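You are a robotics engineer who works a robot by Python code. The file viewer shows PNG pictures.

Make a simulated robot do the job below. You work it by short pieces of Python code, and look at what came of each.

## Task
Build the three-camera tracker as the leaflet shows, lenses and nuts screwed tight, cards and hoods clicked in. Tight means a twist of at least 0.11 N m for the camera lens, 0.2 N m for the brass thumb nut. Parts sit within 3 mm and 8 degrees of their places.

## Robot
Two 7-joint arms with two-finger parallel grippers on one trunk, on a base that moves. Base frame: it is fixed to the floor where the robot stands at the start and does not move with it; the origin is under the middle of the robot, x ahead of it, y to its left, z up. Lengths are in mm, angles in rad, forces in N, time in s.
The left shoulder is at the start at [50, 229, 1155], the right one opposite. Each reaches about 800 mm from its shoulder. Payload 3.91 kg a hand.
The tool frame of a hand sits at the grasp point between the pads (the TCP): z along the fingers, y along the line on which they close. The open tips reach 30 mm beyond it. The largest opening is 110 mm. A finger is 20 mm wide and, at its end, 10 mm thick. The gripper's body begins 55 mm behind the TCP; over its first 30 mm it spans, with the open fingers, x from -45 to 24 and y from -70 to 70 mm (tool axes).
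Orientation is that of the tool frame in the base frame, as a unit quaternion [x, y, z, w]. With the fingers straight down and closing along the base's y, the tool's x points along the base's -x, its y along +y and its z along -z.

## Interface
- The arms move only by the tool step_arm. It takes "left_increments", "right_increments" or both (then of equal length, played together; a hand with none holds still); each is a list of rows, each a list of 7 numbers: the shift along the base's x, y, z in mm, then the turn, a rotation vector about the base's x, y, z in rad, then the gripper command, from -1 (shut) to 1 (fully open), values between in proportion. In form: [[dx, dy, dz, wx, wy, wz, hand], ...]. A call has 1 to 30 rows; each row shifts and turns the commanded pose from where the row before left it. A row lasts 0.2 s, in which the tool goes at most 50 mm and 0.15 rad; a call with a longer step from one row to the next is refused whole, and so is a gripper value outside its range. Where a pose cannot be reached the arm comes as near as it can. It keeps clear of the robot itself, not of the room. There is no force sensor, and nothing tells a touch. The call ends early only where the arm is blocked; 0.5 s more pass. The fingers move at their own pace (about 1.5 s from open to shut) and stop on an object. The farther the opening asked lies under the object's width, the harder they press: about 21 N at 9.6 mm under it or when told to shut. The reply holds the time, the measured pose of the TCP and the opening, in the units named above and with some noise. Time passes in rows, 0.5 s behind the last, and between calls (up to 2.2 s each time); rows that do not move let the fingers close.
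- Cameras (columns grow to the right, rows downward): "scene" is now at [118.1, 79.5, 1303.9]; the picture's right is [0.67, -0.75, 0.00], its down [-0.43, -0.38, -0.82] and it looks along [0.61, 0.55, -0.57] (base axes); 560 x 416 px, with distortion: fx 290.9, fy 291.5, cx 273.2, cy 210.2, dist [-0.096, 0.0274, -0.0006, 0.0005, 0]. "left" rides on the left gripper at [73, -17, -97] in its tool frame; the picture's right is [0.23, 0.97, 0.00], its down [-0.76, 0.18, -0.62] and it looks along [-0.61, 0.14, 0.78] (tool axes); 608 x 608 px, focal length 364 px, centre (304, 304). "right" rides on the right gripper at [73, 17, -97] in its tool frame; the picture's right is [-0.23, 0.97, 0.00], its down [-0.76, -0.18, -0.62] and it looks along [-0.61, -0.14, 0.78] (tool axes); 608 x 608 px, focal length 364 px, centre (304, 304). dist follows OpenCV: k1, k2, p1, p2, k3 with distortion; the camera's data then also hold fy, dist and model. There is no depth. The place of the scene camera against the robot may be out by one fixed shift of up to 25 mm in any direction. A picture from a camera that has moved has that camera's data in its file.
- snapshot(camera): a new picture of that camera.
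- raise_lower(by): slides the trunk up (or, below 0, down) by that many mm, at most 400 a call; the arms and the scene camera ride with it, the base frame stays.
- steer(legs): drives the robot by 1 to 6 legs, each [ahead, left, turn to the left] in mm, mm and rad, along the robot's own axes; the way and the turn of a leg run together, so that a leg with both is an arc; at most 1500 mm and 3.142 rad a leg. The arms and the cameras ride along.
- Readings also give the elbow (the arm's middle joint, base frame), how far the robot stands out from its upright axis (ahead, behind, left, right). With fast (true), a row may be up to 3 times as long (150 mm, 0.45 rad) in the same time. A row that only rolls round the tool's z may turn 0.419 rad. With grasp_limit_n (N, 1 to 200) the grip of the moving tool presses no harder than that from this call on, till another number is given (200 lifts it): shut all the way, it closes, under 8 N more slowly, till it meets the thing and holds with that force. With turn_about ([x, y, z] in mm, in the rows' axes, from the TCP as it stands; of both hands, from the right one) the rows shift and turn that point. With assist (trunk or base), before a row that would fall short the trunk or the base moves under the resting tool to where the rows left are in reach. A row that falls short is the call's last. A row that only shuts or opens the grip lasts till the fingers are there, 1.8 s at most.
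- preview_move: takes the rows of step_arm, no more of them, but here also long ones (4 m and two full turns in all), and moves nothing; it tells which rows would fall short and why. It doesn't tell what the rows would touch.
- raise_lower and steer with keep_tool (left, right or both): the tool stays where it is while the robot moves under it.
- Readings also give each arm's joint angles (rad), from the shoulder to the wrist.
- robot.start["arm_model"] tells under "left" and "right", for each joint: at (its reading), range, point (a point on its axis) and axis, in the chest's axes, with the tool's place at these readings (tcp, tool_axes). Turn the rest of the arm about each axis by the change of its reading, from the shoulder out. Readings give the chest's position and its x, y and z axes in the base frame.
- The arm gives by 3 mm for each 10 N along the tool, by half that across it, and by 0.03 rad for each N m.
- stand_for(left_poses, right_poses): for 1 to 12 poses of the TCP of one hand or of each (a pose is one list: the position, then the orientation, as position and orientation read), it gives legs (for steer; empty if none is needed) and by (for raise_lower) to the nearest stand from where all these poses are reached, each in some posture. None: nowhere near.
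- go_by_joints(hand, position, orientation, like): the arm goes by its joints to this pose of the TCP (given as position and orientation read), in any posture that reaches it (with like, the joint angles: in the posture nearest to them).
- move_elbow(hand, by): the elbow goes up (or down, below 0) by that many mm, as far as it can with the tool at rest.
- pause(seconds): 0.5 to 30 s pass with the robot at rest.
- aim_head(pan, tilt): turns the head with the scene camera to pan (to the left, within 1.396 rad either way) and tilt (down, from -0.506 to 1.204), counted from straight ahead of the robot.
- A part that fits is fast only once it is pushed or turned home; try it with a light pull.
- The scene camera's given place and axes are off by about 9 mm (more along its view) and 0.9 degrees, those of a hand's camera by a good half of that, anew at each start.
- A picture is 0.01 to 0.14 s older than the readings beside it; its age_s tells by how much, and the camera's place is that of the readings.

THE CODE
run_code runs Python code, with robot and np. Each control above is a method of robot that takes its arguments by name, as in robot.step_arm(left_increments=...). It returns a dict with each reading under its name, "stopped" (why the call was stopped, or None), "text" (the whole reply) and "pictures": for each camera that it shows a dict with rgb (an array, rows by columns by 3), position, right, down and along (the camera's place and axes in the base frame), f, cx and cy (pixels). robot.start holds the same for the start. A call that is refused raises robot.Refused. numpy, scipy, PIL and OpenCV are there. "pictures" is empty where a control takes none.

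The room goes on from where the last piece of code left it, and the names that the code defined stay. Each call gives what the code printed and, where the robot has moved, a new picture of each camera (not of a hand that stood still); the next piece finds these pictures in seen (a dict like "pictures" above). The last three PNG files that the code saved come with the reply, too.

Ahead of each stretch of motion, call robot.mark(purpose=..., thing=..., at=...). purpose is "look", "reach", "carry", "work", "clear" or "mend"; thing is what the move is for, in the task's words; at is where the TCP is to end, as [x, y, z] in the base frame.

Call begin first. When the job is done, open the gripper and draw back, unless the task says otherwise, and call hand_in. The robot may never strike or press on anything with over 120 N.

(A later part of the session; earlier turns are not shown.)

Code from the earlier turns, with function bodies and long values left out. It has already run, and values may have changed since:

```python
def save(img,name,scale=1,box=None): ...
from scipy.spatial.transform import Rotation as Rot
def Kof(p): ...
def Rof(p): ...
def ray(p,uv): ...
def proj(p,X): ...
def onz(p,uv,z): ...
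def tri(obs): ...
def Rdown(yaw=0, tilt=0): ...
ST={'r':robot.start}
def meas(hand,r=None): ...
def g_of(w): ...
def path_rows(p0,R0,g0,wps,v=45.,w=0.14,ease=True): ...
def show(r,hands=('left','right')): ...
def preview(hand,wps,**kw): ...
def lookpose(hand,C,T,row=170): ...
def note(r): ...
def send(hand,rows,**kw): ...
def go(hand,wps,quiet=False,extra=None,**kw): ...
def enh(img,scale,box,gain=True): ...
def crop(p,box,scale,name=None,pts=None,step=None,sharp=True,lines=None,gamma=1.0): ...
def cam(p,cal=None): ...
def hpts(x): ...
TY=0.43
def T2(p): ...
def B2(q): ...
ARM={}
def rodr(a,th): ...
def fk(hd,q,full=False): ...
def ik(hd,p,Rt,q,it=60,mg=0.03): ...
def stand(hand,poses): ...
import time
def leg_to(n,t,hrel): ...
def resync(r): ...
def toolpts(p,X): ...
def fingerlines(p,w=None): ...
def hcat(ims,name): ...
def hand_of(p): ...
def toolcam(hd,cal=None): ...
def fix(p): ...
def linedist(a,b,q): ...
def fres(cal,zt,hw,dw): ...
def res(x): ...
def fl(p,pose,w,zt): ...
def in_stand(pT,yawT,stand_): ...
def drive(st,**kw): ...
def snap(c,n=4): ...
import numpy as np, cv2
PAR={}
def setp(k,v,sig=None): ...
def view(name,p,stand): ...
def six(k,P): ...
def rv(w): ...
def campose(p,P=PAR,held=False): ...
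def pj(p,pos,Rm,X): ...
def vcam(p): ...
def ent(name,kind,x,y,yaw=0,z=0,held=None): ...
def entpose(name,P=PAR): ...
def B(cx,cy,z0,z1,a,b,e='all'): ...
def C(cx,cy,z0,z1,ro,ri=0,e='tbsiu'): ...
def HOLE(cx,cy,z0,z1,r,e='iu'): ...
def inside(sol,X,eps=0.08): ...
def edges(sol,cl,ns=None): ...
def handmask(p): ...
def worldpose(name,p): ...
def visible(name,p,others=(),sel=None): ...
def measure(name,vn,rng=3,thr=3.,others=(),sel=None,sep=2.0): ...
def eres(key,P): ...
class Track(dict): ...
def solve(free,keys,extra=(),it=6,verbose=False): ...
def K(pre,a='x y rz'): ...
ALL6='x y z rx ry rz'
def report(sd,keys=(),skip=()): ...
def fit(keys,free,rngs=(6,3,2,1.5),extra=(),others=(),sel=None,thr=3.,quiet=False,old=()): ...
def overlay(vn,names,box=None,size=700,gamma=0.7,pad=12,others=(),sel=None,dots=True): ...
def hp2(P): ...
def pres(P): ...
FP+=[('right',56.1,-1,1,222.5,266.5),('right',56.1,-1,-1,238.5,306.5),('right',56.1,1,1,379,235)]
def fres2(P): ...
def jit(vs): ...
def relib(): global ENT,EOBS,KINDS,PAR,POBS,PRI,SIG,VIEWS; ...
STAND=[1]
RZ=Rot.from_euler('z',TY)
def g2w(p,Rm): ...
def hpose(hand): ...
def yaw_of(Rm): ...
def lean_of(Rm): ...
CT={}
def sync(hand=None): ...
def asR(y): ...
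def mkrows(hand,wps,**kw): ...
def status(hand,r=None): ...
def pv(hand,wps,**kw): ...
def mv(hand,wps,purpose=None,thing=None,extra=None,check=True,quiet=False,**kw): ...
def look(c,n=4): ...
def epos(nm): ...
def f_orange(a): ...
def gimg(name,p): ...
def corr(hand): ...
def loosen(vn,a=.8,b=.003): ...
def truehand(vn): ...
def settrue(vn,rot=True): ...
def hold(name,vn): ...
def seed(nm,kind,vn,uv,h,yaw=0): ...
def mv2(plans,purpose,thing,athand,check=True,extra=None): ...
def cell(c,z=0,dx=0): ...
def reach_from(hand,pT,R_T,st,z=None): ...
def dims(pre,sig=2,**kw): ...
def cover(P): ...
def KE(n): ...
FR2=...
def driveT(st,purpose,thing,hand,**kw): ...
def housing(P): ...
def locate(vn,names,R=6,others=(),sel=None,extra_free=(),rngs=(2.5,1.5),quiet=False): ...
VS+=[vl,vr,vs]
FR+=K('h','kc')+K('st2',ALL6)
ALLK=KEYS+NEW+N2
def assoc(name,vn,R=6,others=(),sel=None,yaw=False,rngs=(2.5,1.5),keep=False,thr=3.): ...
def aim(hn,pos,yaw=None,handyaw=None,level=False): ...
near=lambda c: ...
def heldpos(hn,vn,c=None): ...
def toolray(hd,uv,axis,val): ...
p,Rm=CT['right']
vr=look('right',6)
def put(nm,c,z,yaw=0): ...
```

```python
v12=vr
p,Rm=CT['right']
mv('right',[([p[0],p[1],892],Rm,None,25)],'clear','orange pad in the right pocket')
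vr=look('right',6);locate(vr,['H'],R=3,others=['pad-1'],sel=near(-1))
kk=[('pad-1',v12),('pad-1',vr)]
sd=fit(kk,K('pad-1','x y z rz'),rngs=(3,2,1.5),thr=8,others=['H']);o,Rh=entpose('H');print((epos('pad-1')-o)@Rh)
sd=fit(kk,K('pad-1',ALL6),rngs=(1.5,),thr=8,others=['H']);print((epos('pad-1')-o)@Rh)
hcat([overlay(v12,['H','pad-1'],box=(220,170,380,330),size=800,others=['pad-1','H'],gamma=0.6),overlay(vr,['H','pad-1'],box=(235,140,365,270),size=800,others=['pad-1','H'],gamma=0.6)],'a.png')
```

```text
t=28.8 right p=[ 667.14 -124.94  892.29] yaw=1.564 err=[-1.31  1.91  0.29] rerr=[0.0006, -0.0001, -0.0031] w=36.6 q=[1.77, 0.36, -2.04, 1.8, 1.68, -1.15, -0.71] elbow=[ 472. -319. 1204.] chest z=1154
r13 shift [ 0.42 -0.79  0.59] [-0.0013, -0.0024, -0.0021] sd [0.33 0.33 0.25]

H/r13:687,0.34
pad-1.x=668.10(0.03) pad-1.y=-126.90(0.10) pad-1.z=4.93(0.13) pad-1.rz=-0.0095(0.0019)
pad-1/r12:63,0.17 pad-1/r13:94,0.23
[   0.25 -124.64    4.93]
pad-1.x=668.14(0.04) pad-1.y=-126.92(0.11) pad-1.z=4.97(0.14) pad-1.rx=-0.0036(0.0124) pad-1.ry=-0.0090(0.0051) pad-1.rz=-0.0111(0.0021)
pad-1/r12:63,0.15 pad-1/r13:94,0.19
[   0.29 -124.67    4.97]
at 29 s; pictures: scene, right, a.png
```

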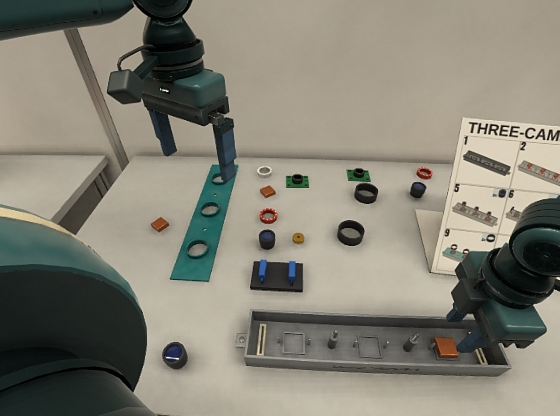

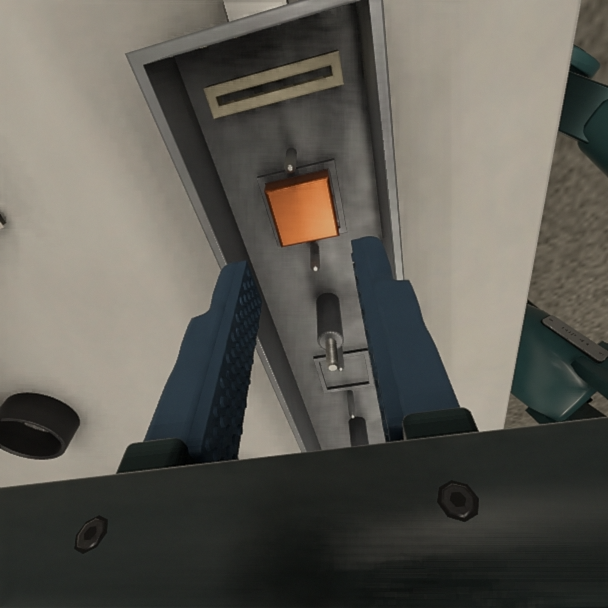

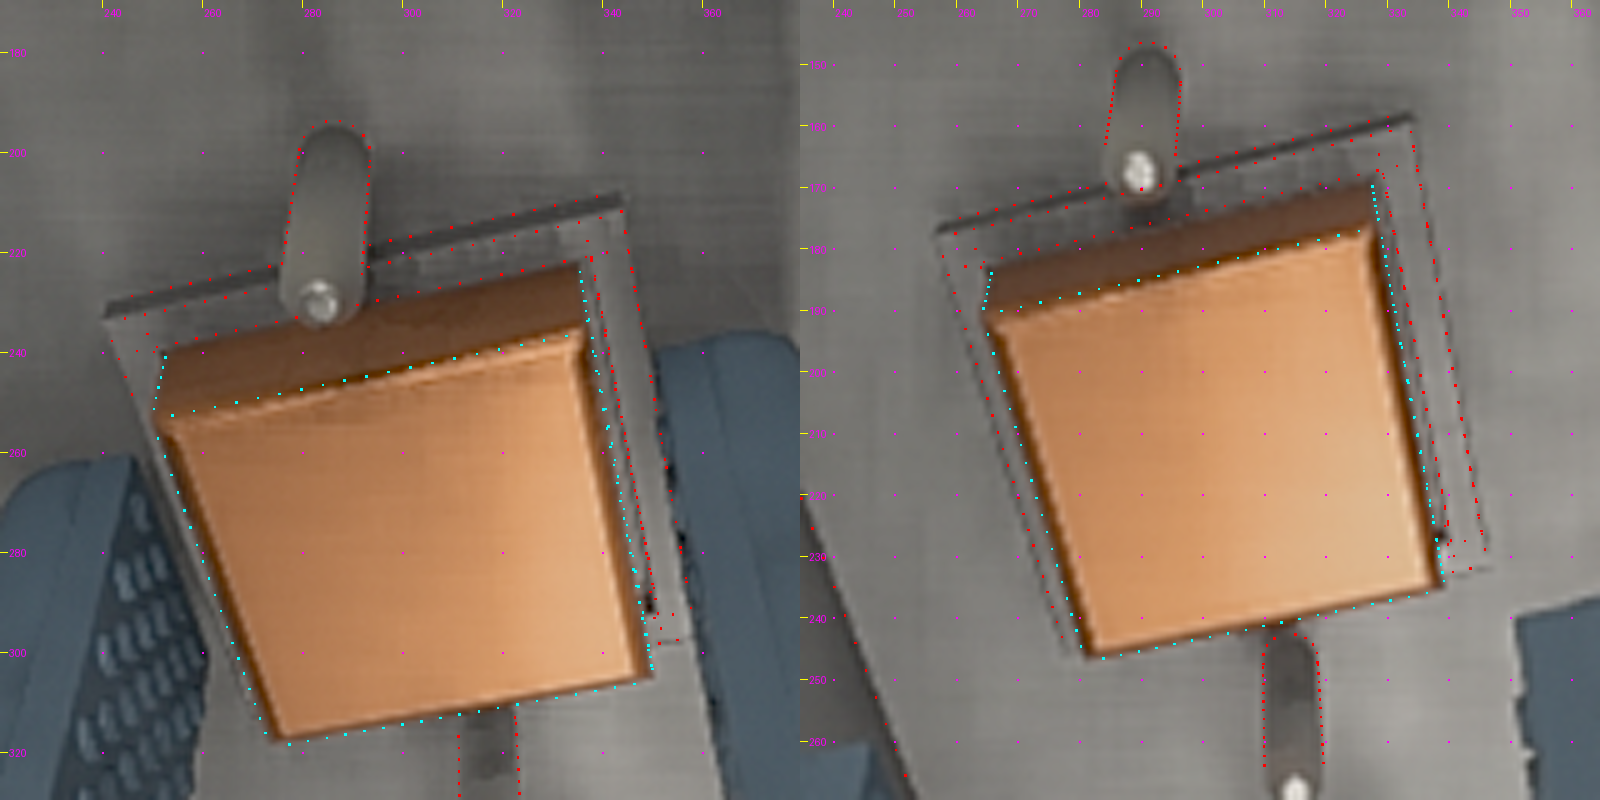

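```python
TIP=22.8
def to_chest(p,R_T,st=None,z=None):
    if st is None:
        c=T2(ST['r']['chest position']);A=np.array(ST['r']['chest axes']);st=(c[0],c[1],np.arctan2(A[0][1],A[0][0])-TY);z=c[2] if z is None else z
    Q=Rot.from_euler('z',-st[2]);return Q.apply(np.array(p,float)-[st[0],st[1],z]),(Q*asR(R_T)).as_matrix()
def from_chest(X,st=None,z=None):
    if st is None:
        c=T2(ST['r']['chest position']);A=np.array(ST['r']['chest axes']);st=(c[0],c[1],np.arctan2(A[0][1],A[0][0])-TY);z=c[2] if z is None else z
    return Rot.from_euler('z',st[2]).apply(X)+[st[0],st[1],z]
def postures(hd,p,R_T,st=None,z=None,n=40,seed_=0):
    pc,Rc=to_chest(p,R_T,st,z);rng=np.random.default_rng(seed_);lim=ARM[hd]['lim'];out=[]
    for i in range(n):
        q,e=ik(hd,pc,Rc,rng.uniform(lim[:,0],lim[:,1]),it=80)
        if e<1e-3: out.append((q,from_chest(fk(hd,q,True)[2][3],st,z),np.minimum(q-lim[:,0],lim[:,1]-q).min()))
    return sorted(out,key=lambda o:-o[2])
pA=epos('padA')
for p,y in(([pA[0],pA[1],930],PAR['padA.rz']),([668,123,840],-np.pi/2),([1060,198,835],-0.95),([668,-2,840],-np.pi/2)):
    print(p)
    for q,e,m in postures('left',p,y)[:7]: print('  ',q,np.round(e),round(m,2))
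```

```text
[np.float64(926.3723458400375), np.float64(443.4698568908653), 930]
code11:29: RuntimeWarning: divide by zero encountered in scalar divide
  q=np.clip(q+dq*min(1,0.4/np.abs(dq).max()),lim[:,0]+mg,lim[:,1]-mg)
   [ 0.3   1.66 -0.49  1.58  1.65 -1.38 -0.12] [ 657.  566. 1175.] 0.63
   [ 0.75  1.62 -0.89  1.58  1.61 -1.43 -0.12] [ 656.  567. 1162.] 0.58
   [ 1.9   0.15  1.99  1.58 -1.93 -1.12 -1.67] [ 776.  214. 1244.] 0.55
   [ 1.3   1.61 -1.42  1.58  1.58 -1.46 -0.12] [ 655.  568. 1154.] 0.55
   [ 1.9   0.15  1.99  1.58 -1.92 -1.13 -1.68] [ 776.  214. 1243.] 0.55
   [ 1.94  0.17  2.03  1.58 -1.97 -1.08 -1.66] [ 775.  221. 1254.] 0.54
   [ 1.99  1.61 -2.07  1.58  1.55 -1.48 -0.12] [ 654.  568. 1146.] 0.49
[668, 123, 840]
   [ 0.63  0.8  -1.06  2.32  0.95 -1.8   0.23] [720. 414. 973.] 0.19
   [ 1.85  0.63 -2.39  2.32  1.27 -0.95  0.64] [ 797.  327. 1210.] 0.18
   [ 0.7   0.82 -1.15  2.32 -2.16  1.75 -2.87] [731. 414. 988.] 0.13
   [ 0.42  0.69 -0.84  2.32  0.84 -1.95  0.11] [684. 407. 932.] 0.06
   [ 0.4   0.67 -0.81  2.32  0.82 -1.97  0.09] [678. 405. 927.] 0.04
[1060, 198, 835]
   [ 1.44  0.63 -1.89  0.64  1.83 -1.25 -0.44] [ 800.  320. 1114.] 0.61
   [ 1.22  0.63 -1.2   0.64  1.27 -1.44 -0.45] [ 791.  324. 1070.] 0.57
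   [ 1.5   0.06  2.08  0.64 -1.95 -1.22 -1.08] [ 776.  180. 1122.] 0.46
   [1.32 0.02 1.53 0.64 1.76 1.4  2.05] [ 765.  175. 1079.] 0.42
   [ 1.06  0.52 -0.58  0.64 -2.4   1.59  2.6 ] [ 779.  305. 1034.] 0.4
   [ 1.04  0.5  -0.48  0.64 -2.48  1.61  2.58] [ 777.  300. 1030.] 0.38
   [ 1.02  0.44 -0.29  0.64  0.48 -1.64 -0.61] [ 773.  288. 1021.] 0.37
[668, -2, 840]
   [ 1.79  0.26 -2.23  1.96  1.55 -0.93  0.58] [ 784.  210. 1209.] 0.33
   [ 0.98  0.44 -1.34  1.96  1.06 -1.72  0.37] [759. 282. 996.] 0.29
   [ 1.11  0.46 -1.49  1.96 -2.    1.6  -2.71] [ 776.  279. 1028.] 0.29
   [ 0.72  0.35 -1.06  1.96 -2.29  1.93 -2.93] [713. 280. 936.] 0.07
at 29 s; pictures: none, as the robot has not moved
```

```python
def by_joints(hand,p,R_T,like,purpose,thing):
    Rm=asR(R_T);robot.mark(purpose=purpose,thing=thing,at=[round(float(v),1) for v in B2(p)])
    r=robot.go_by_joints(hand=hand,position=[float(v) for v in B2(p)],orientation=[float(v) for v in (RZ*Rm).as_quat()],like=[float(v) for v in like])
    ST['r']=r;CT[hand]=(np.array(p,float),Rm);status(hand,r);return r
r=by_joints('left',[pA[0],pA[1],915],PAR['padA.rz'],[1.6,1.6,-1.7,1.58,1.57,-1.45,-0.12],'reach','orange pad (far left)')
vl=look('left',6)
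print(assoc('padA',vl,R=5,yaw=True,thr=8))
overlay(vl,['padA','cover'],box=(0,0,608,430),size=1100).save('a.png')
```

```text
t=32.6 left p=[928.27 442.3  914.9 ] yaw=-0.618 err=[ 1.9  -1.17 -0.1 ] rerr=[0.0003, 0.0009, -0.0012] w=110.1 q=[1.16, 1.6, -1.32, 1.58, 1.58, -1.42, -0.12] elbow=[ 655.  568. 1152.] chest z=1151
[925.66 442.78   0.     0.     0.    -0.63]
at 33 s; pictures: scene, left, a.png
```

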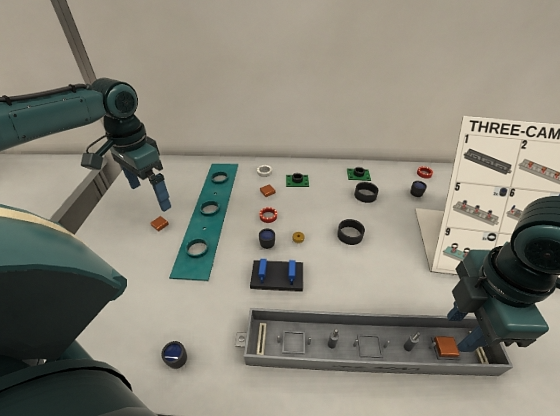

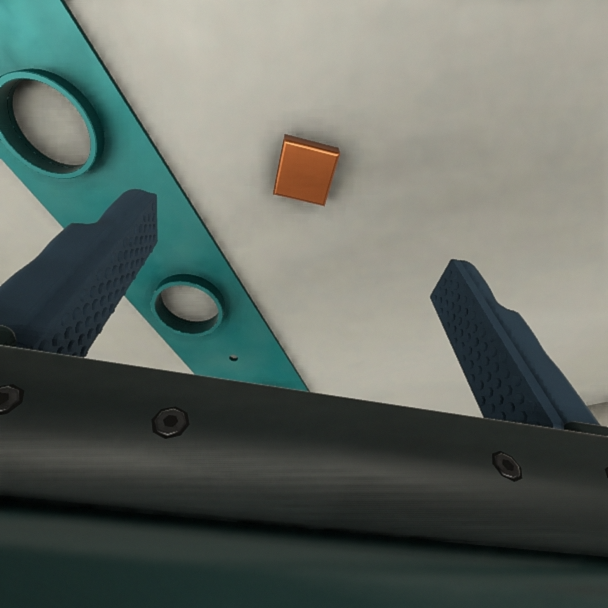

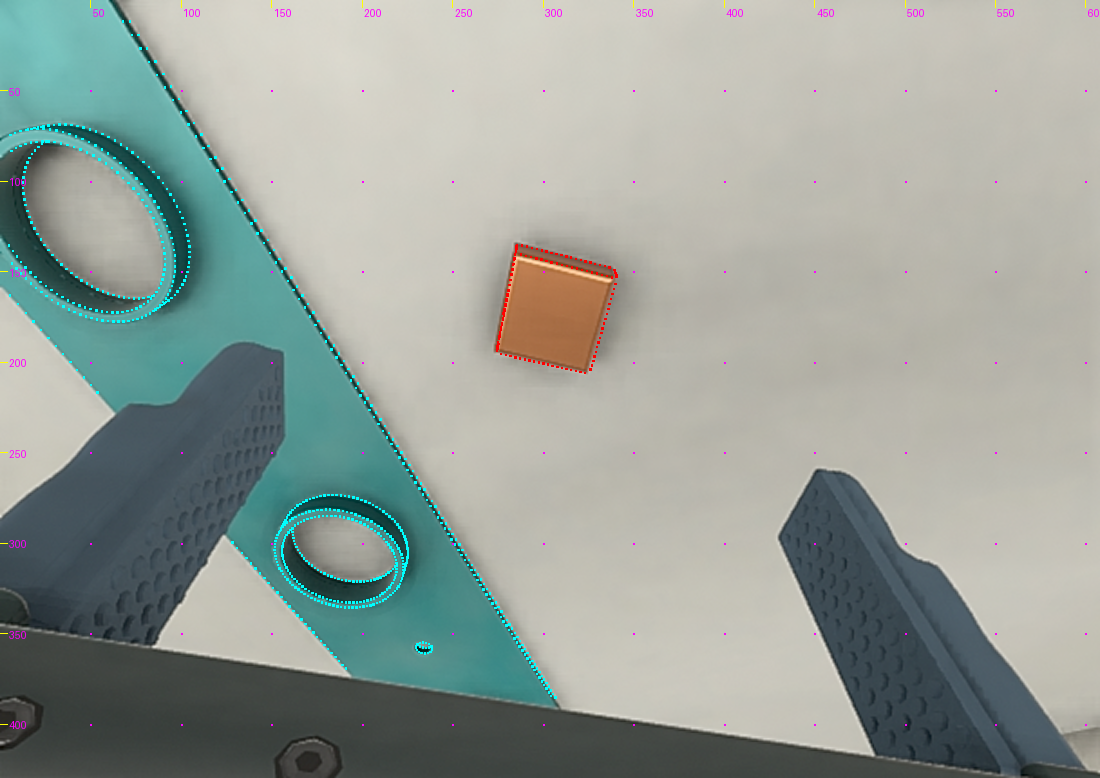

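```python
N3=locate(vl,['cover'],R=3);N3+=[('padA',vl)];assoc('padA',vl,R=3,yaw=True,thr=8)
report(solve(K('padA')+K(vl,ALL6),[k for k in ALLK+N3 if k[0]=='padA' or k[1]==vl]));settrue(vl);VS+=[vl];ALLK+=N3
pA=epos('padA');pC=epos('pcbC');ZT=PAR['zt']
mv2({'left':([([pA[0],pA[1],860],PAR['padA.rz'],46,14),([pA[0],pA[1],ZT+TIP+4.2],None,None,10)],{}),
     'right':([([pC[0],pC[1]+30,892],np.pi/2+PAR['pcbC.rz'],46),([pC[0],pC[1],868],None,None,25)],{})},'reach','orange pad (far left)','left')
vl=look('left',6);vr=look('right',6)
N3=locate(vl,['cover','padA'],R=3);settrue(vl);print(assoc('padA',vl,R=2,yaw=True,thr=8),epos('padA'))
overlay(vl,['padA','cover'],box=(100,120,480,400),size=1100).save('a.png')
```

```text
l14 shift [-0.11  0.38  0.11] [0.0001, -0.0002, 0.0014] sd [0.46 0.36 0.39]

cover/l14:629,0.19
padA.x=926.25(0.08) padA.y=443.41(0.07) padA.rz=-0.6256(0.0036)
true-cmd [ 2.56 -0.64  0.18] [0.0007, 0.0032, -0.0027]
t=34.9 left p=[924.65 443.84 832.7 ] yaw=-0.622 err=[-1.6   0.44 -1.9 ] rerr=[0.0003, -0.0006, 0.0031] w=45.6 q=[1.03, 1.54, -1.42, 1.51, 1.58, -1.18, -0.13] elbow=[ 667.  558. 1137.] chest z=1149
t=34.9 right p=[ 639.22 -406.47  868.49] yaw=1.593 err=[-2.2   2.24  0.49] rerr=[0.0007, -0.0004, -0.0061] w=45.6 q=[1.71, 0.78, -2.1, 1.37, 1.76, -1.18, -1.59] elbow=[ 363. -385. 1172.] chest z=1149
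l15 shift [2.09 0.44 0.26] [-0.0055, 0.0031, -0.0007] sd [0.27 0.19 0.19]

cover/l15:66,0.30 padA/l15:107,0.29
true-cmd [ 0.17  0.29 -1.7 ] [-0.0052, 0.0025, 0.0025]
[926.18 443.29   0.     0.     0.    -0.62] [926.25 443.41 807.6 ]
at 35 s; pictures: scene, right, left, a.png
```

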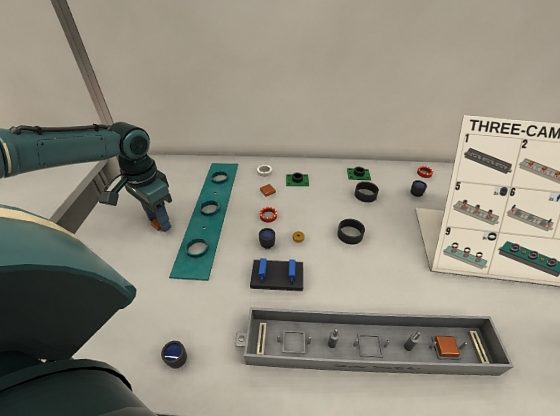

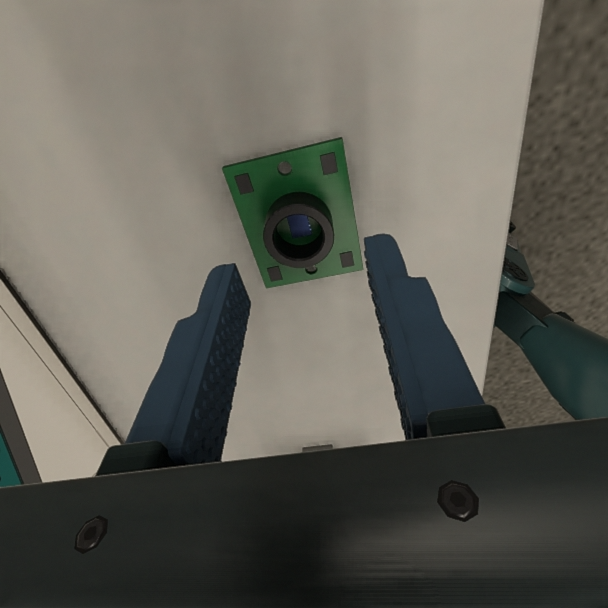

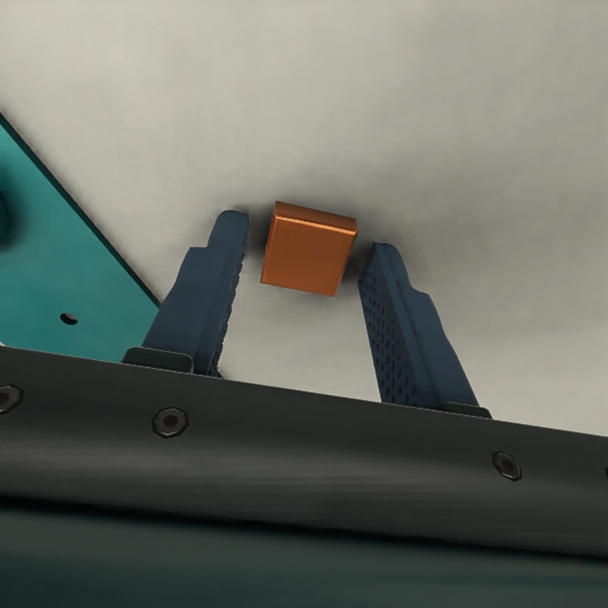

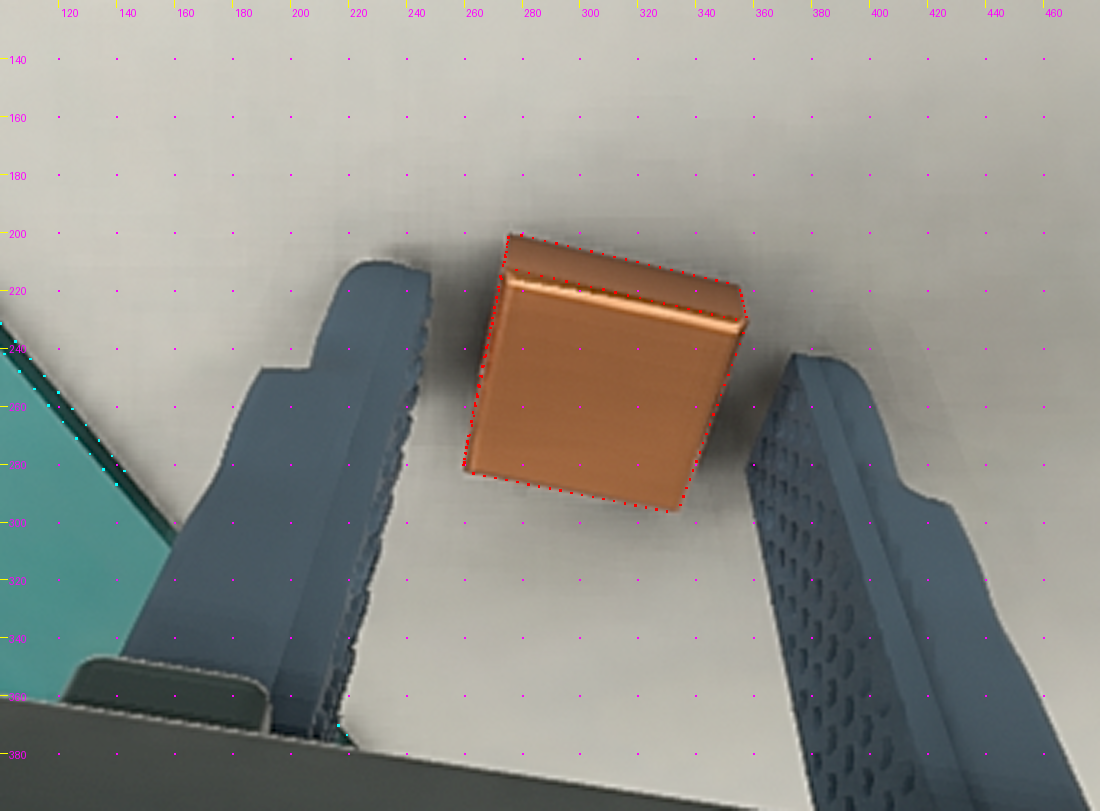

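```python
FP+=[('left',45.6,-1,1,248.5,213.5),('left',45.6,1,1,373.5,241.5),('left',45.6,1,-1,357,281.5),('right',44.2,-1,1,236.5,262.7),('right',44.2,-1,-1,252.3,302),('right',44.2,1,1,361.5,237.5)]
VS+=[vl];ALLK+=N3;vC=vr
mv('left',[(None,None,24)],'work','grip the orange pad')
vg=look('left',4);locate(vg,['cover','padA'],R=2);hn=hold('padA',vg)
p0=CT['left'][0];pL=cell(1)
wps=[([p0[0],p0[1],868],None,None,25),([850,330,900],-0.95),([pL[0]+15,pL[1]+25,900],-np.pi/2),([pL[0],pL[1],880],None,None,20)]
mv('left',wps,'carry','orange pad to the left pocket')
vl=look('left',6);print(assoc(hn,vl,R=1,thr=8,yaw=True))
N3=locate(vl,['H'],R=6,others=[hn,'pad-1']);heldpos(hn,vl,1)
overlay(vl,['H',hn],box=(160,0,460,400),size=1200,others=[hn]).save('a.png')
```

```text
t=35.7 left p=[924.27 442.92 833.49] yaw=-0.622 err=[-2.15 -0.78  0.59] rerr=[0.0054, -0.0115, 0.0015] w=29.5 q=[1.03, 1.54, -1.42, 1.52, 1.57, -1.17, -0.12] elbow=[ 665.  560. 1139.] chest z=1149
l17 shift [ 1.97  0.63 -0.16] [-0.0014, 0.0025, -0.0025] sd [0.25 0.2  0.17]

cover/l17:79,0.21 padA/l17:54,0.12
padAh [0.022, 0.247, -25.599, -0.003, 0.006, -0.001]
t=39.1 left p=[666.51 121.75 881.14] yaw=-1.570 err=[-2.34 -1.04  1.14] rerr=[-0.0082, -0.0066, 0.0007] w=29.5 q=[1.12, 0.88, -1.44, 2.39, 1.21, -1.62, 0.43] elbow=[ 772.  406. 1059.] chest z=1152
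[  0.02   0.22 -25.6   -0.     0.01   0.01]
l18 shift [1.41 1.6  0.34] [0.0032, -0.0028, -0.0001] sd [0.31 0.27 0.23]

H/l18:745,0.30
padAh in housing axes [-0.17  0.72 48.13] yaw -1.568 lean [-0.007, -0.001]
at 39 s; pictures: scene, left, a.png
```

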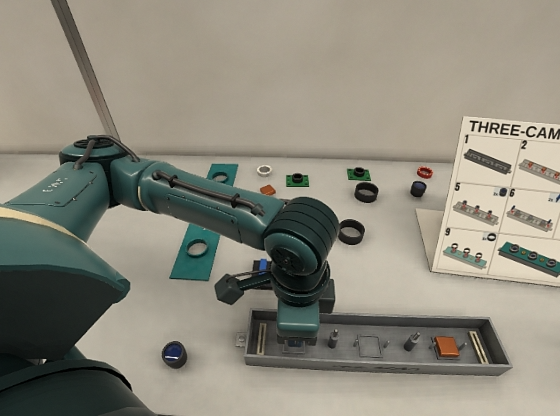

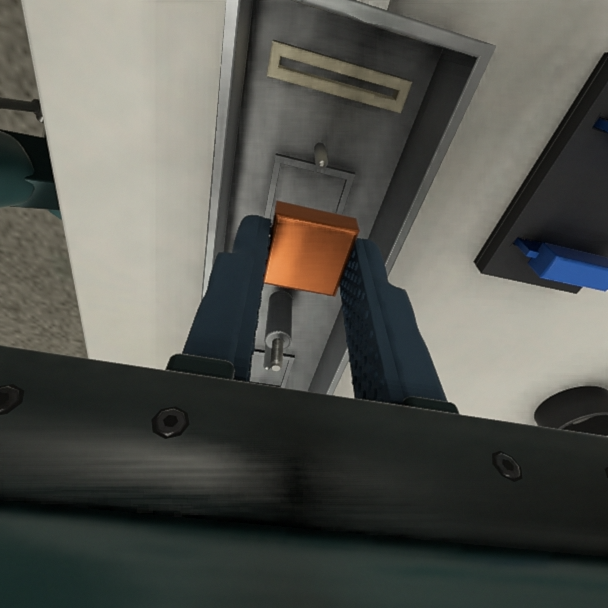

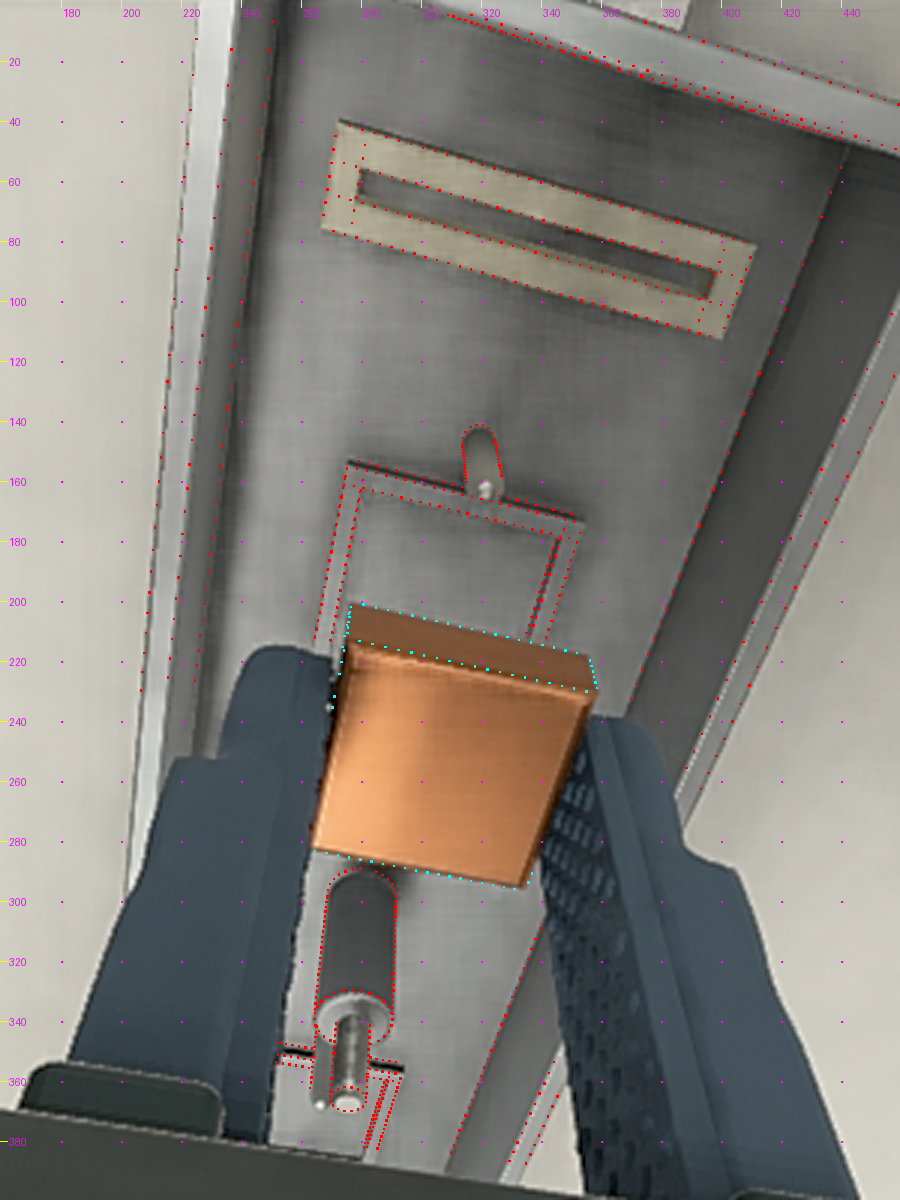

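```python
OTH={'r4':['padCh'],'r7':['padCh'],'r13':['pad-1'],'l18':['padAh','pad-1']}
ALLK+=N3+[('H','r7'),('H','r13')];VS+=[vl,'r7','r13']
locate(vC,['pcbC'],R=5);ALLK+=[('pcbC',vC)];VS+=[vC]
PAR['h.pi']=31;PAR['h.pw']=3;PAR['h.ph']=7.3
def bigfit(remeasure=(),it=2,show=('H','h','zt','ztip','left','right','pad','pcb')):
    global sd
    fr=FR+FR2+jit(VS)+sum([K('st%d'%i,ALL6) for i in range(1,STAND[0]+1)],[])
    for n,v_ in remeasure: measure(n,v_,1.5,2,[o for o in OTH.get(v_,[]) if o!=n])
    sd=solve(fr,list(dict.fromkeys(ALLK)),[pres,fres2],it=it)
    report({k:v for k,v in sd.items() if k.split('.')[0] in show},remeasure)
t0=time.time();RM=[('H',v_) for v_ in OTH];bigfit(RM,it=2,show=());bigfit(RM,it=2);print(time.time()-t0)
for vn in VS[-8:]: print(vn,six(vn,PAR)[:3],np.round(six(vn,PAR)[3:],4).tolist())
solve(K(vg,ALL6),[('cover',vg),('padA',vg)]);hn=hold('padA',vg);PAR[hn+'.rx']=PAR[hn+'.ry']=0
print(assoc(hn,vl,R=1,thr=8,yaw=True));heldpos(hn,vl,1);settrue(vl)
p,Rm=aim(hn,cell(1,PAR['h.ph']+3),PAR['H.rz']-np.pi/2);print(p)
mv('left',[(p+[0,0,20],Rm,None,15),(p,Rm,None,10)],'carry','orange pad to the left pocket')
vl=look('left',6);locate(vl,['H'],R=3,others=[hn],sel=near(1));heldpos(hn,vl,1)
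overlay(vl,['H',hn],box=(230,140,400,320),size=900,others=[hn]).save('a.png')
```

```text
r16 shift [ 0.28  0.08 -0.2 ] [-0.0002, -0.0004, -0.0017] sd [0.38 0.35 0.3 ]

pcbC/r16:265,0.26

H/r4:1017,0.37 H/r7:670,0.25 H/r13:1089,0.33 H/l18:746,0.30
H.x=668.02(0.57) H.y=-2.24(0.61) H.rz=-0.0039(0.0014) h.L=398.85(0.35) h.W=79.69(0.13) h.H=38.79(0.14) h.w=3.40(0.04) h.f=3.65(0.19) h.pit=124.80(0.12) h.pi=31.15(0.17) h.pw=2.67(0.10) h.ph=6.62(0.25) h.pr=2.39(0.08) h.pH=24.63(0.35) h.sr=6.71(0.06) h.sH=38.00(0.27) h.tr=2.82(0.15) h.tH=56.62(0.29) h.ky=177.74(0.15) h.kb=10.96(0.07) h.kH=12.58(0.34) h.ka=53.55(0.22) h.kd=3.54(0.07) pcb.a=49.63(0.09) pcb.b=61.59(0.13) pcb.h=2.66(0.07) pcb.H=16.18(0.09) pcb.ro=14.41(0.04) pcb.ri=10.34(0.07) pcb.hp=24.90(0.10) pcb.hr=2.71(0.12) pad.a=29.89(0.06) pad.h=10.76(0.09) zt=807.53(1.91) ztip=20.92(1.86) left.x=-1.55(0.23) left.y=5.59(1.17) left.z=1.37(1.46) left.rx=0.0004(0.0014) left.ry=0.0016(0.0014) left.rz=-0.0024(0.0012) right.x=0.42(0.22) right.y=-2.47(1.17) right.z=5.16(1.46) right.rx=0.0065(0.0013) right.ry=-0.0000(0.0014) right.rz=-0.0081(0.0012) h.kc=46.39(0.33)
H/r4:1016,0.40 H/r7:663,0.25 H/r13:1087,0.32 H/l18:754,0.30
24.866657257080078
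r4 [-0.36 -0.77 -0.25] [-0.004, 0.0019, -0.0016]
s6 [-0.62  0.17  0.39] [0.0007, 0.0005, 0.0005]
l14 [-0.54  0.15 -0.02] [-0.0003, 0.0008, 0.0005]
l15 [ 0.72 -0.32  0.34] [-0.0033, 0.0026, -0.0006]
l18 [1.   1.22 0.14] [0.0032, -0.002, 0.0002]
r7 [ 0.33 -1.07 -0.13] [-0.0002, -0.0032, -0.0003]
r13 [ 0.06 -0.68  0.28] [-0.001, -0.0016, -0.002]
r16 [ 0.05  0.01 -0.09] [0.0001, -0.0002, -0.0007]
padAh [0.031, 0.087, -25.696, -0.005, 0.007, -0.0]
[  0.09   0.17 -25.7    0.     0.     0.  ]
padAh in housing axes [-0.21  0.72 47.85] yaw -1.566 lean [-0.009, 0.005]
true-cmd [-0.86  0.65  1.08] [-0.0052, -0.0089, 0.0006]
[668.42 122.59 842.85]
t=40.5 left p=[668.38 122.6  842.37] yaw=-1.580 err=[-0.04  0.02 -0.48] rerr=[-0.0002, 0.0014, -0.0059] w=29.5 q=[1.04, 0.87, -1.49, 2.33, 1.1, -1.56, 0.39] elbow=[ 765.  406. 1045.] chest z=1152
l19 shift [-0.39 -0.12  0.16] [0.0033, -0.0012, 0.0005] sd [0.26 0.21 0.17]

H/l19:508,0.29
padAh in housing axes [-0.28  0.32  9.09] yaw -1.576 lean [0.0, -0.003]
at 41 s; pictures: scene, left, a.png
```

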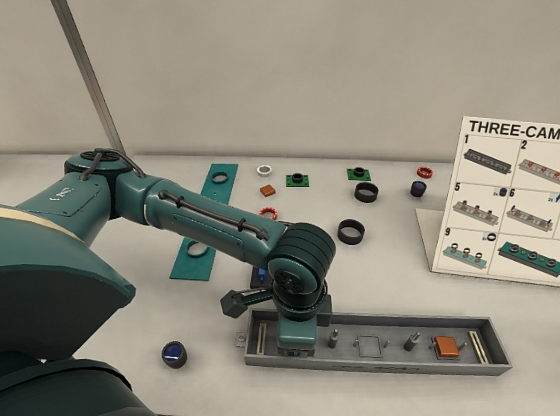

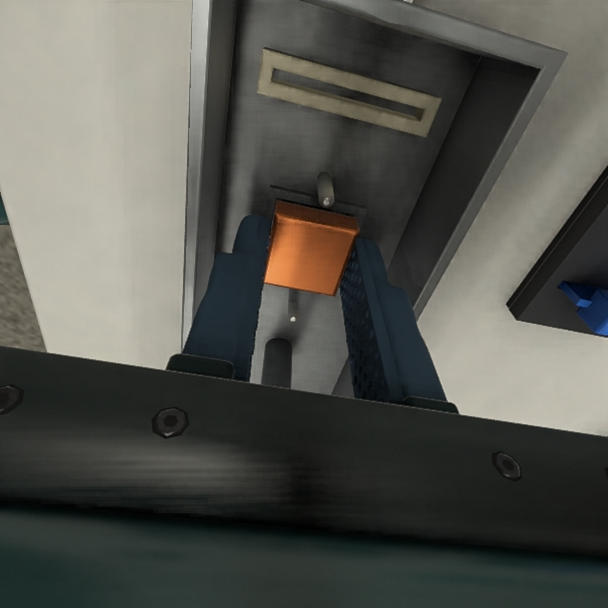

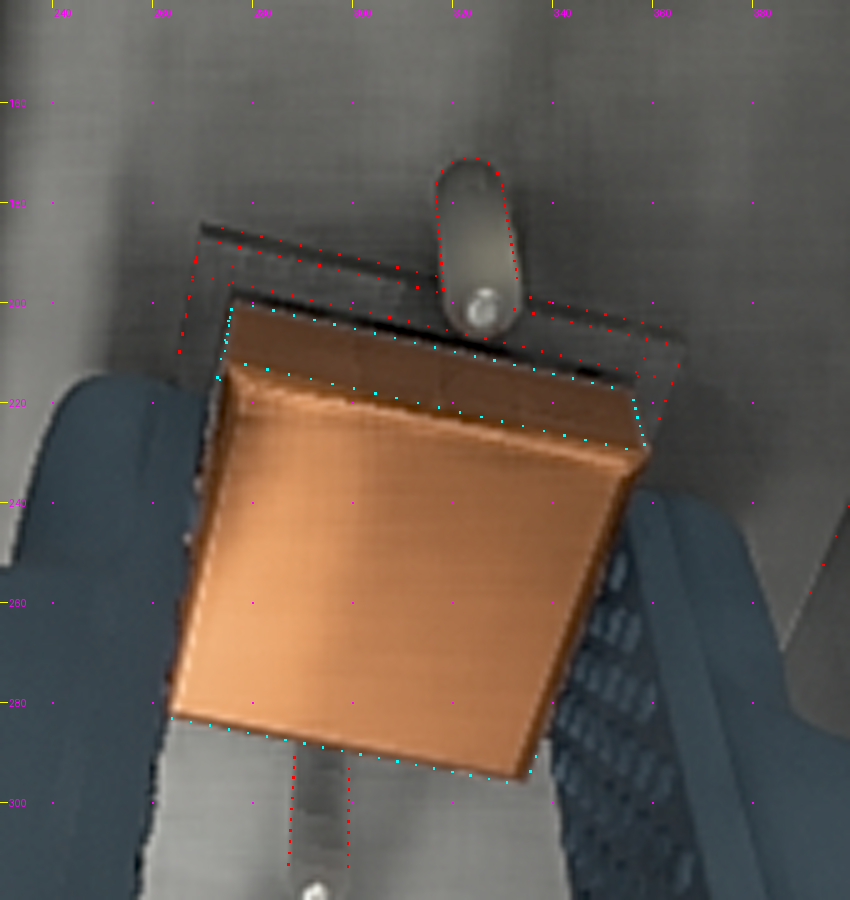

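```python
CT['left']=(truehand(vl)[0],CT['left'][1])
p,Rm=aim(hn,cell(1,4.3)+[0,-0.1,0],PAR['H.rz']-np.pi/2+0.003)
mv('left',[([p[0],p[1],CT['left'][0][2]-0.7],Rm,None,3),(p,Rm,None,2)],'carry','orange pad into the left pocket',ease=False)
vl=look('left',6);locate(vl,['H'],R=2,others=[hn],sel=near(1));print(assoc(hn,vl,R=1,thr=8));heldpos(hn,vl,1)
overlay(vl,['H',hn],box=(230,140,400,320),size=800,others=[hn]).save('a.png')
```

```text
t=41.7 left p=[667.39 121.19 838.5 ] yaw=-1.580 err=[-1.03 -1.3   0.97] rerr=[0.0008, 0.0013, -0.0086] w=29.5 q=[1.04, 0.87, -1.5, 2.32, 1.09, -1.56, 0.39] elbow=[ 767.  406. 1043.] chest z=1152
l20 shift [ 0.62  0.51 -0.15] [0.0039, -0.002, 0.0005] sd [0.25 0.21 0.16]

H/l20:506,0.30
[  0.09   0.04 -25.7    0.     0.    -0.  ]
padAh in housing axes [-0.16 -0.38  4.89] yaw -1.576 lean [-0.001, -0.005]
at 42 s; pictures: scene, left, a.png
```

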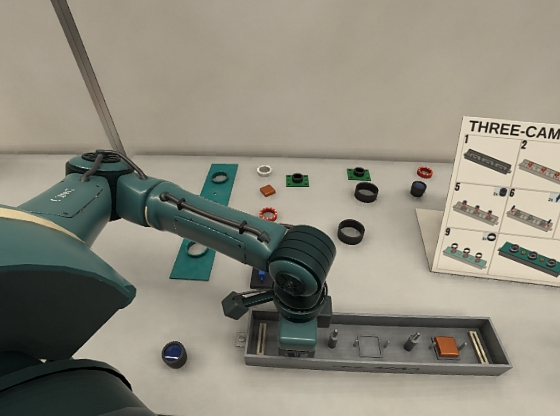

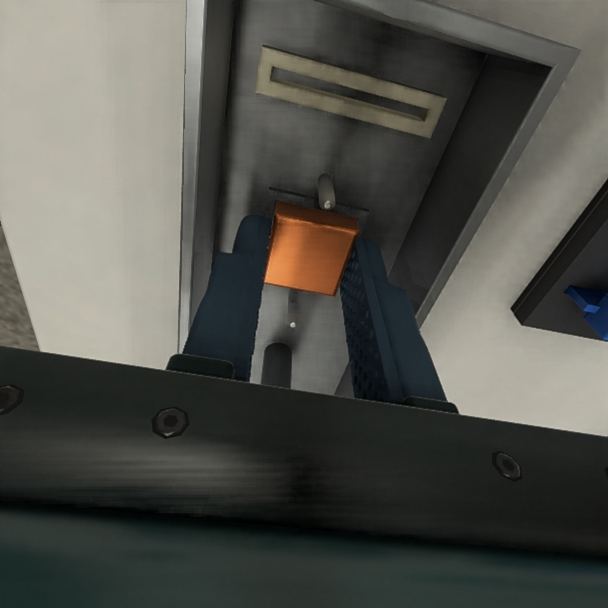

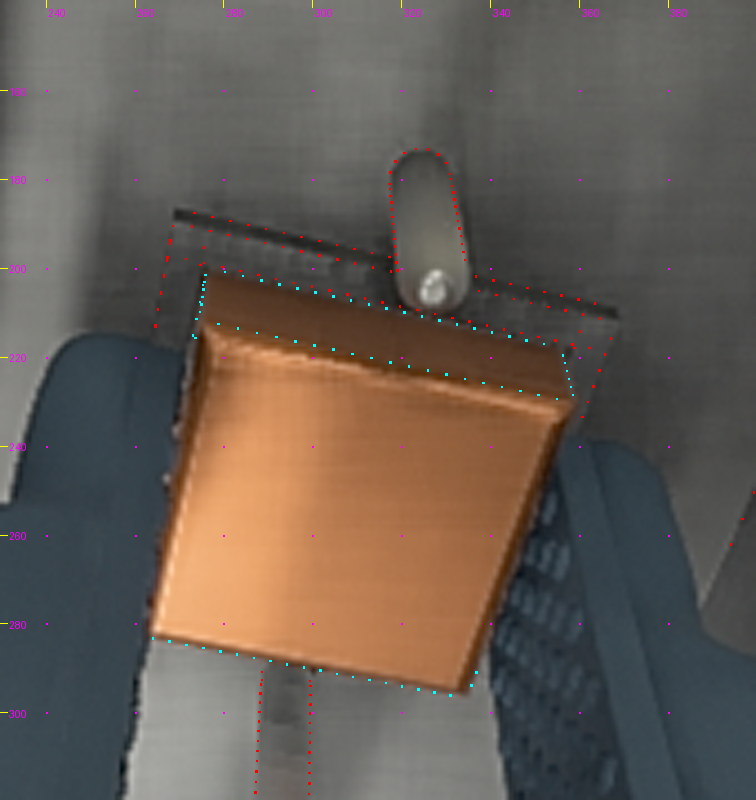

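```python
ZPAD=4.9
ent('pad1','pad',0,0);put('pad1',1,ZPAD)
mv('left',[(None,None,37)],'clear','orange pad in the left pocket',quiet=True)
p0=CT['left'][0];pB=epos('padB')
mv('left',[([p0[0],p0[1],885],None,None,25),([800,150,905],-1.35,46),([pB[0]-30,pB[1],890],PAR['padB.rz']),([pB[0],pB[1],862],None,None,25)],'reach','orange pad (far middle)')
vl=look('left',6)
N3=locate(vl,['padB','pcbA'],R=5);settrue(vl)
overlay(vl,['padB','pcbA','pcbB','hoodA','white','redA'],box=(0,0,608,430),size=1200).save('a.png')
```

```text
t=45.6 left p=[1058.94  196.04  861.97] yaw=-0.952 err=[ 0.31 -1.41 -0.03] rerr=[0.0006, 0.0021, -0.0049] w=45.7 q=[1.28, 0.68, -1.26, 0.73, 1.33, -1.49, -0.4] elbow=[ 791.  337. 1085.] chest z=1152
l21 shift [-0.55  1.1   0.2 ] [0.0003, 0.0009, -0.0022] sd [0.28 0.27 0.31]

padB/l21:113,0.22 pcbA/l21:248,0.19
true-cmd [-0.43 -0.4   0.1 ] [0.0009, 0.003, -0.0071]
at 46 s; pictures: scene, left, a.png
```

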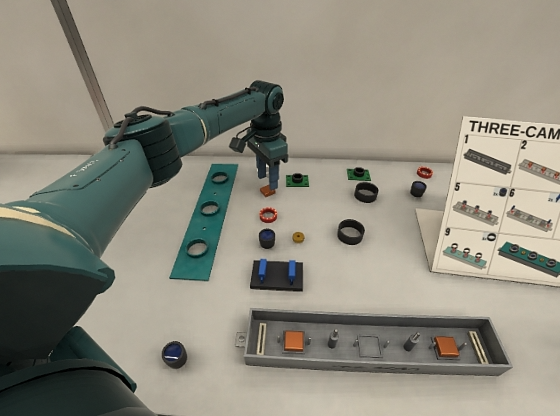

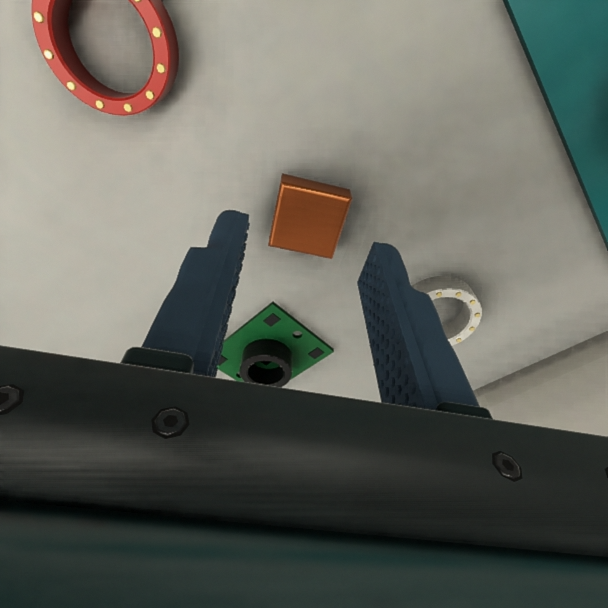

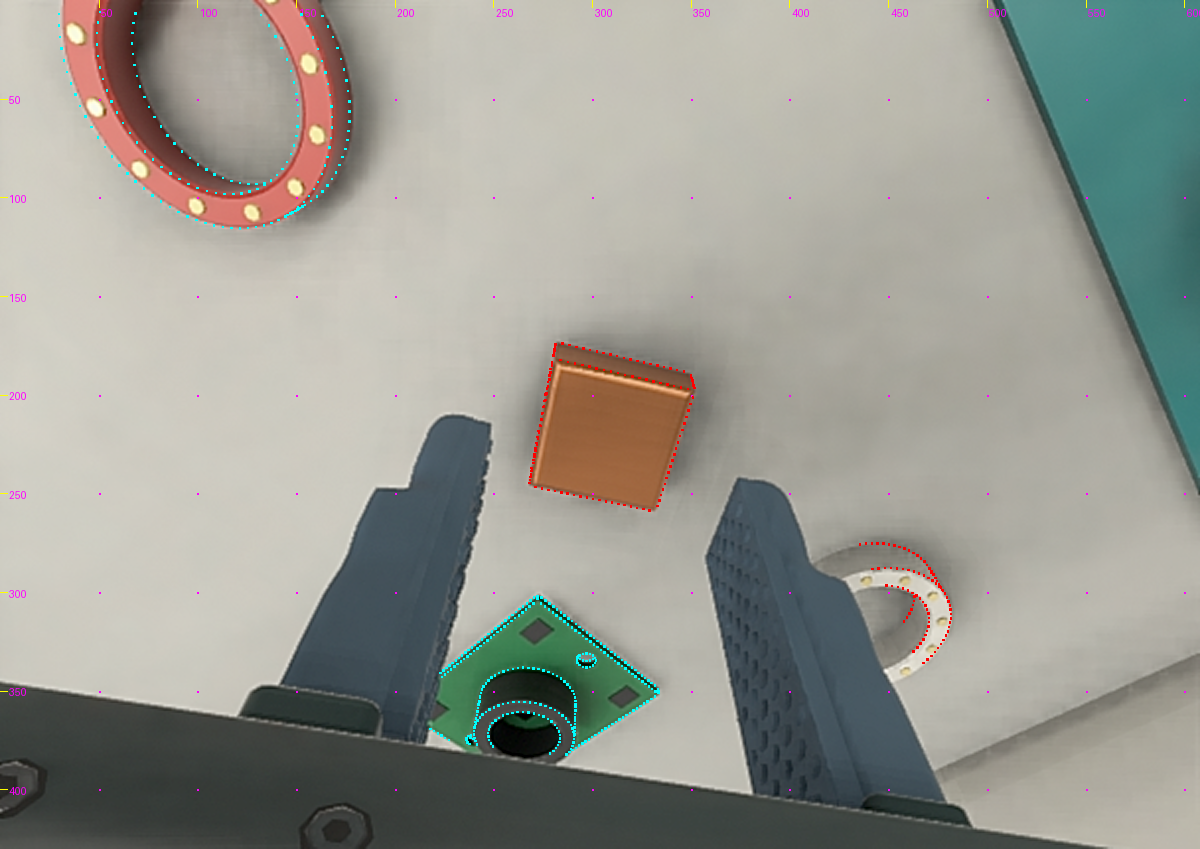

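```python
for n in('redA','white','cover'): assoc(n,vl,R=2);N3+=[(n,vl)]
ALLK+=N3;VS+=[vl]
report(solve(K('padB')+K(vl,ALL6),[k for k in ALLK if k[0]=='padB' or k[1]==vl]));settrue(vl)
pB=epos('padB');ZT=PAR['zt']
mv('left',[([pB[0],pB[1],ZT+TIP+3.8],PAR['padB.rz'],None,10)],'reach','orange pad (far middle)',quiet=True)
mv('left',[(None,None,24)],'work','grip the orange pad')
vg=look('left',4);locate(vg,['pcbA','redA','padB'],R=2);hn=hold('padB',vg);PAR[hn+'.rx']=PAR[hn+'.ry']=0
CT['left']=(truehand(vg)[0],CT['left'][1]);p0=CT['left'][0];pM=cell(0)
mv('left',[([p0[0]-3,p0[1],868],None,None,25),([p0[0]-70,p0[1]-35,898],-1.05),([pM[0]+30,pM[1]+12,898],-np.pi/2),([pM[0],pM[1],875],None,None,20)],'carry','orange pad to the middle pocket')
vl=look('left',6);print(assoc(hn,vl,R=1,thr=8,yaw=True))
N3=locate(vl,['H'],R=6,others=[hn,'pad-1','pad1']);heldpos(hn,vl,0)
overlay(vl,['H',hn,'pad1'],box=(160,0,460,400),size=1000,others=[hn,'pad1','H']).save('a.png')
```

```text
padB.x=1058.45(0.05) padB.y=197.36(0.04) padB.rz=-0.9514(0.0028)
true-cmd [-0.29 -0.16  0.4 ] [0.0038, 0.0007, 0.0033]
t=47.7 left p=[1059.25  197.07  834.94] yaw=-0.953 err=[ 0.8  -0.29  0.8 ] rerr=[-0.0056, 0.001, -0.0014] w=29.8 q=[1.24, 0.65, -1.26, 0.67, 1.33, -1.43, -0.43] elbow=[ 791.  326. 1074.] chest z=1152
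l22 shift [-0.88 -0.44 -0.68] [-0.0005, -0.0044, 0.0021] sd [0.17 0.16 0.11]

pcbA/l22:98,0.13 redA/l22:121,0.18 padB/l22:65,0.16
padBh [-0.992, 0.041, -26.972, 0.001, 0.007, -0.001]
t=50.9 left p=[667.21  -0.58 875.96] yaw=-1.567 err=[-0.81  1.66  0.96] rerr=[-0.0039, 0.0036, 0.0039] w=29.8 q=[1.18, 0.47, -1.45, 2.01, 1.24, -1.66, 0.47] elbow=[ 783.  277. 1044.] chest z=1150
[ -0.82   0.09 -26.97   0.     0.    -0.  ]
l23 shift [ 0.1   1.   -0.29] [0.0013, 0.0002, 0.0006] sd [0.25 0.21 0.18]

H/l23:493,0.42
padBh in housing axes [-0.77  3.73 41.07] yaw -1.563 lean [0.004, 0.003]
at 51 s; pictures: scene, left, a.png
```

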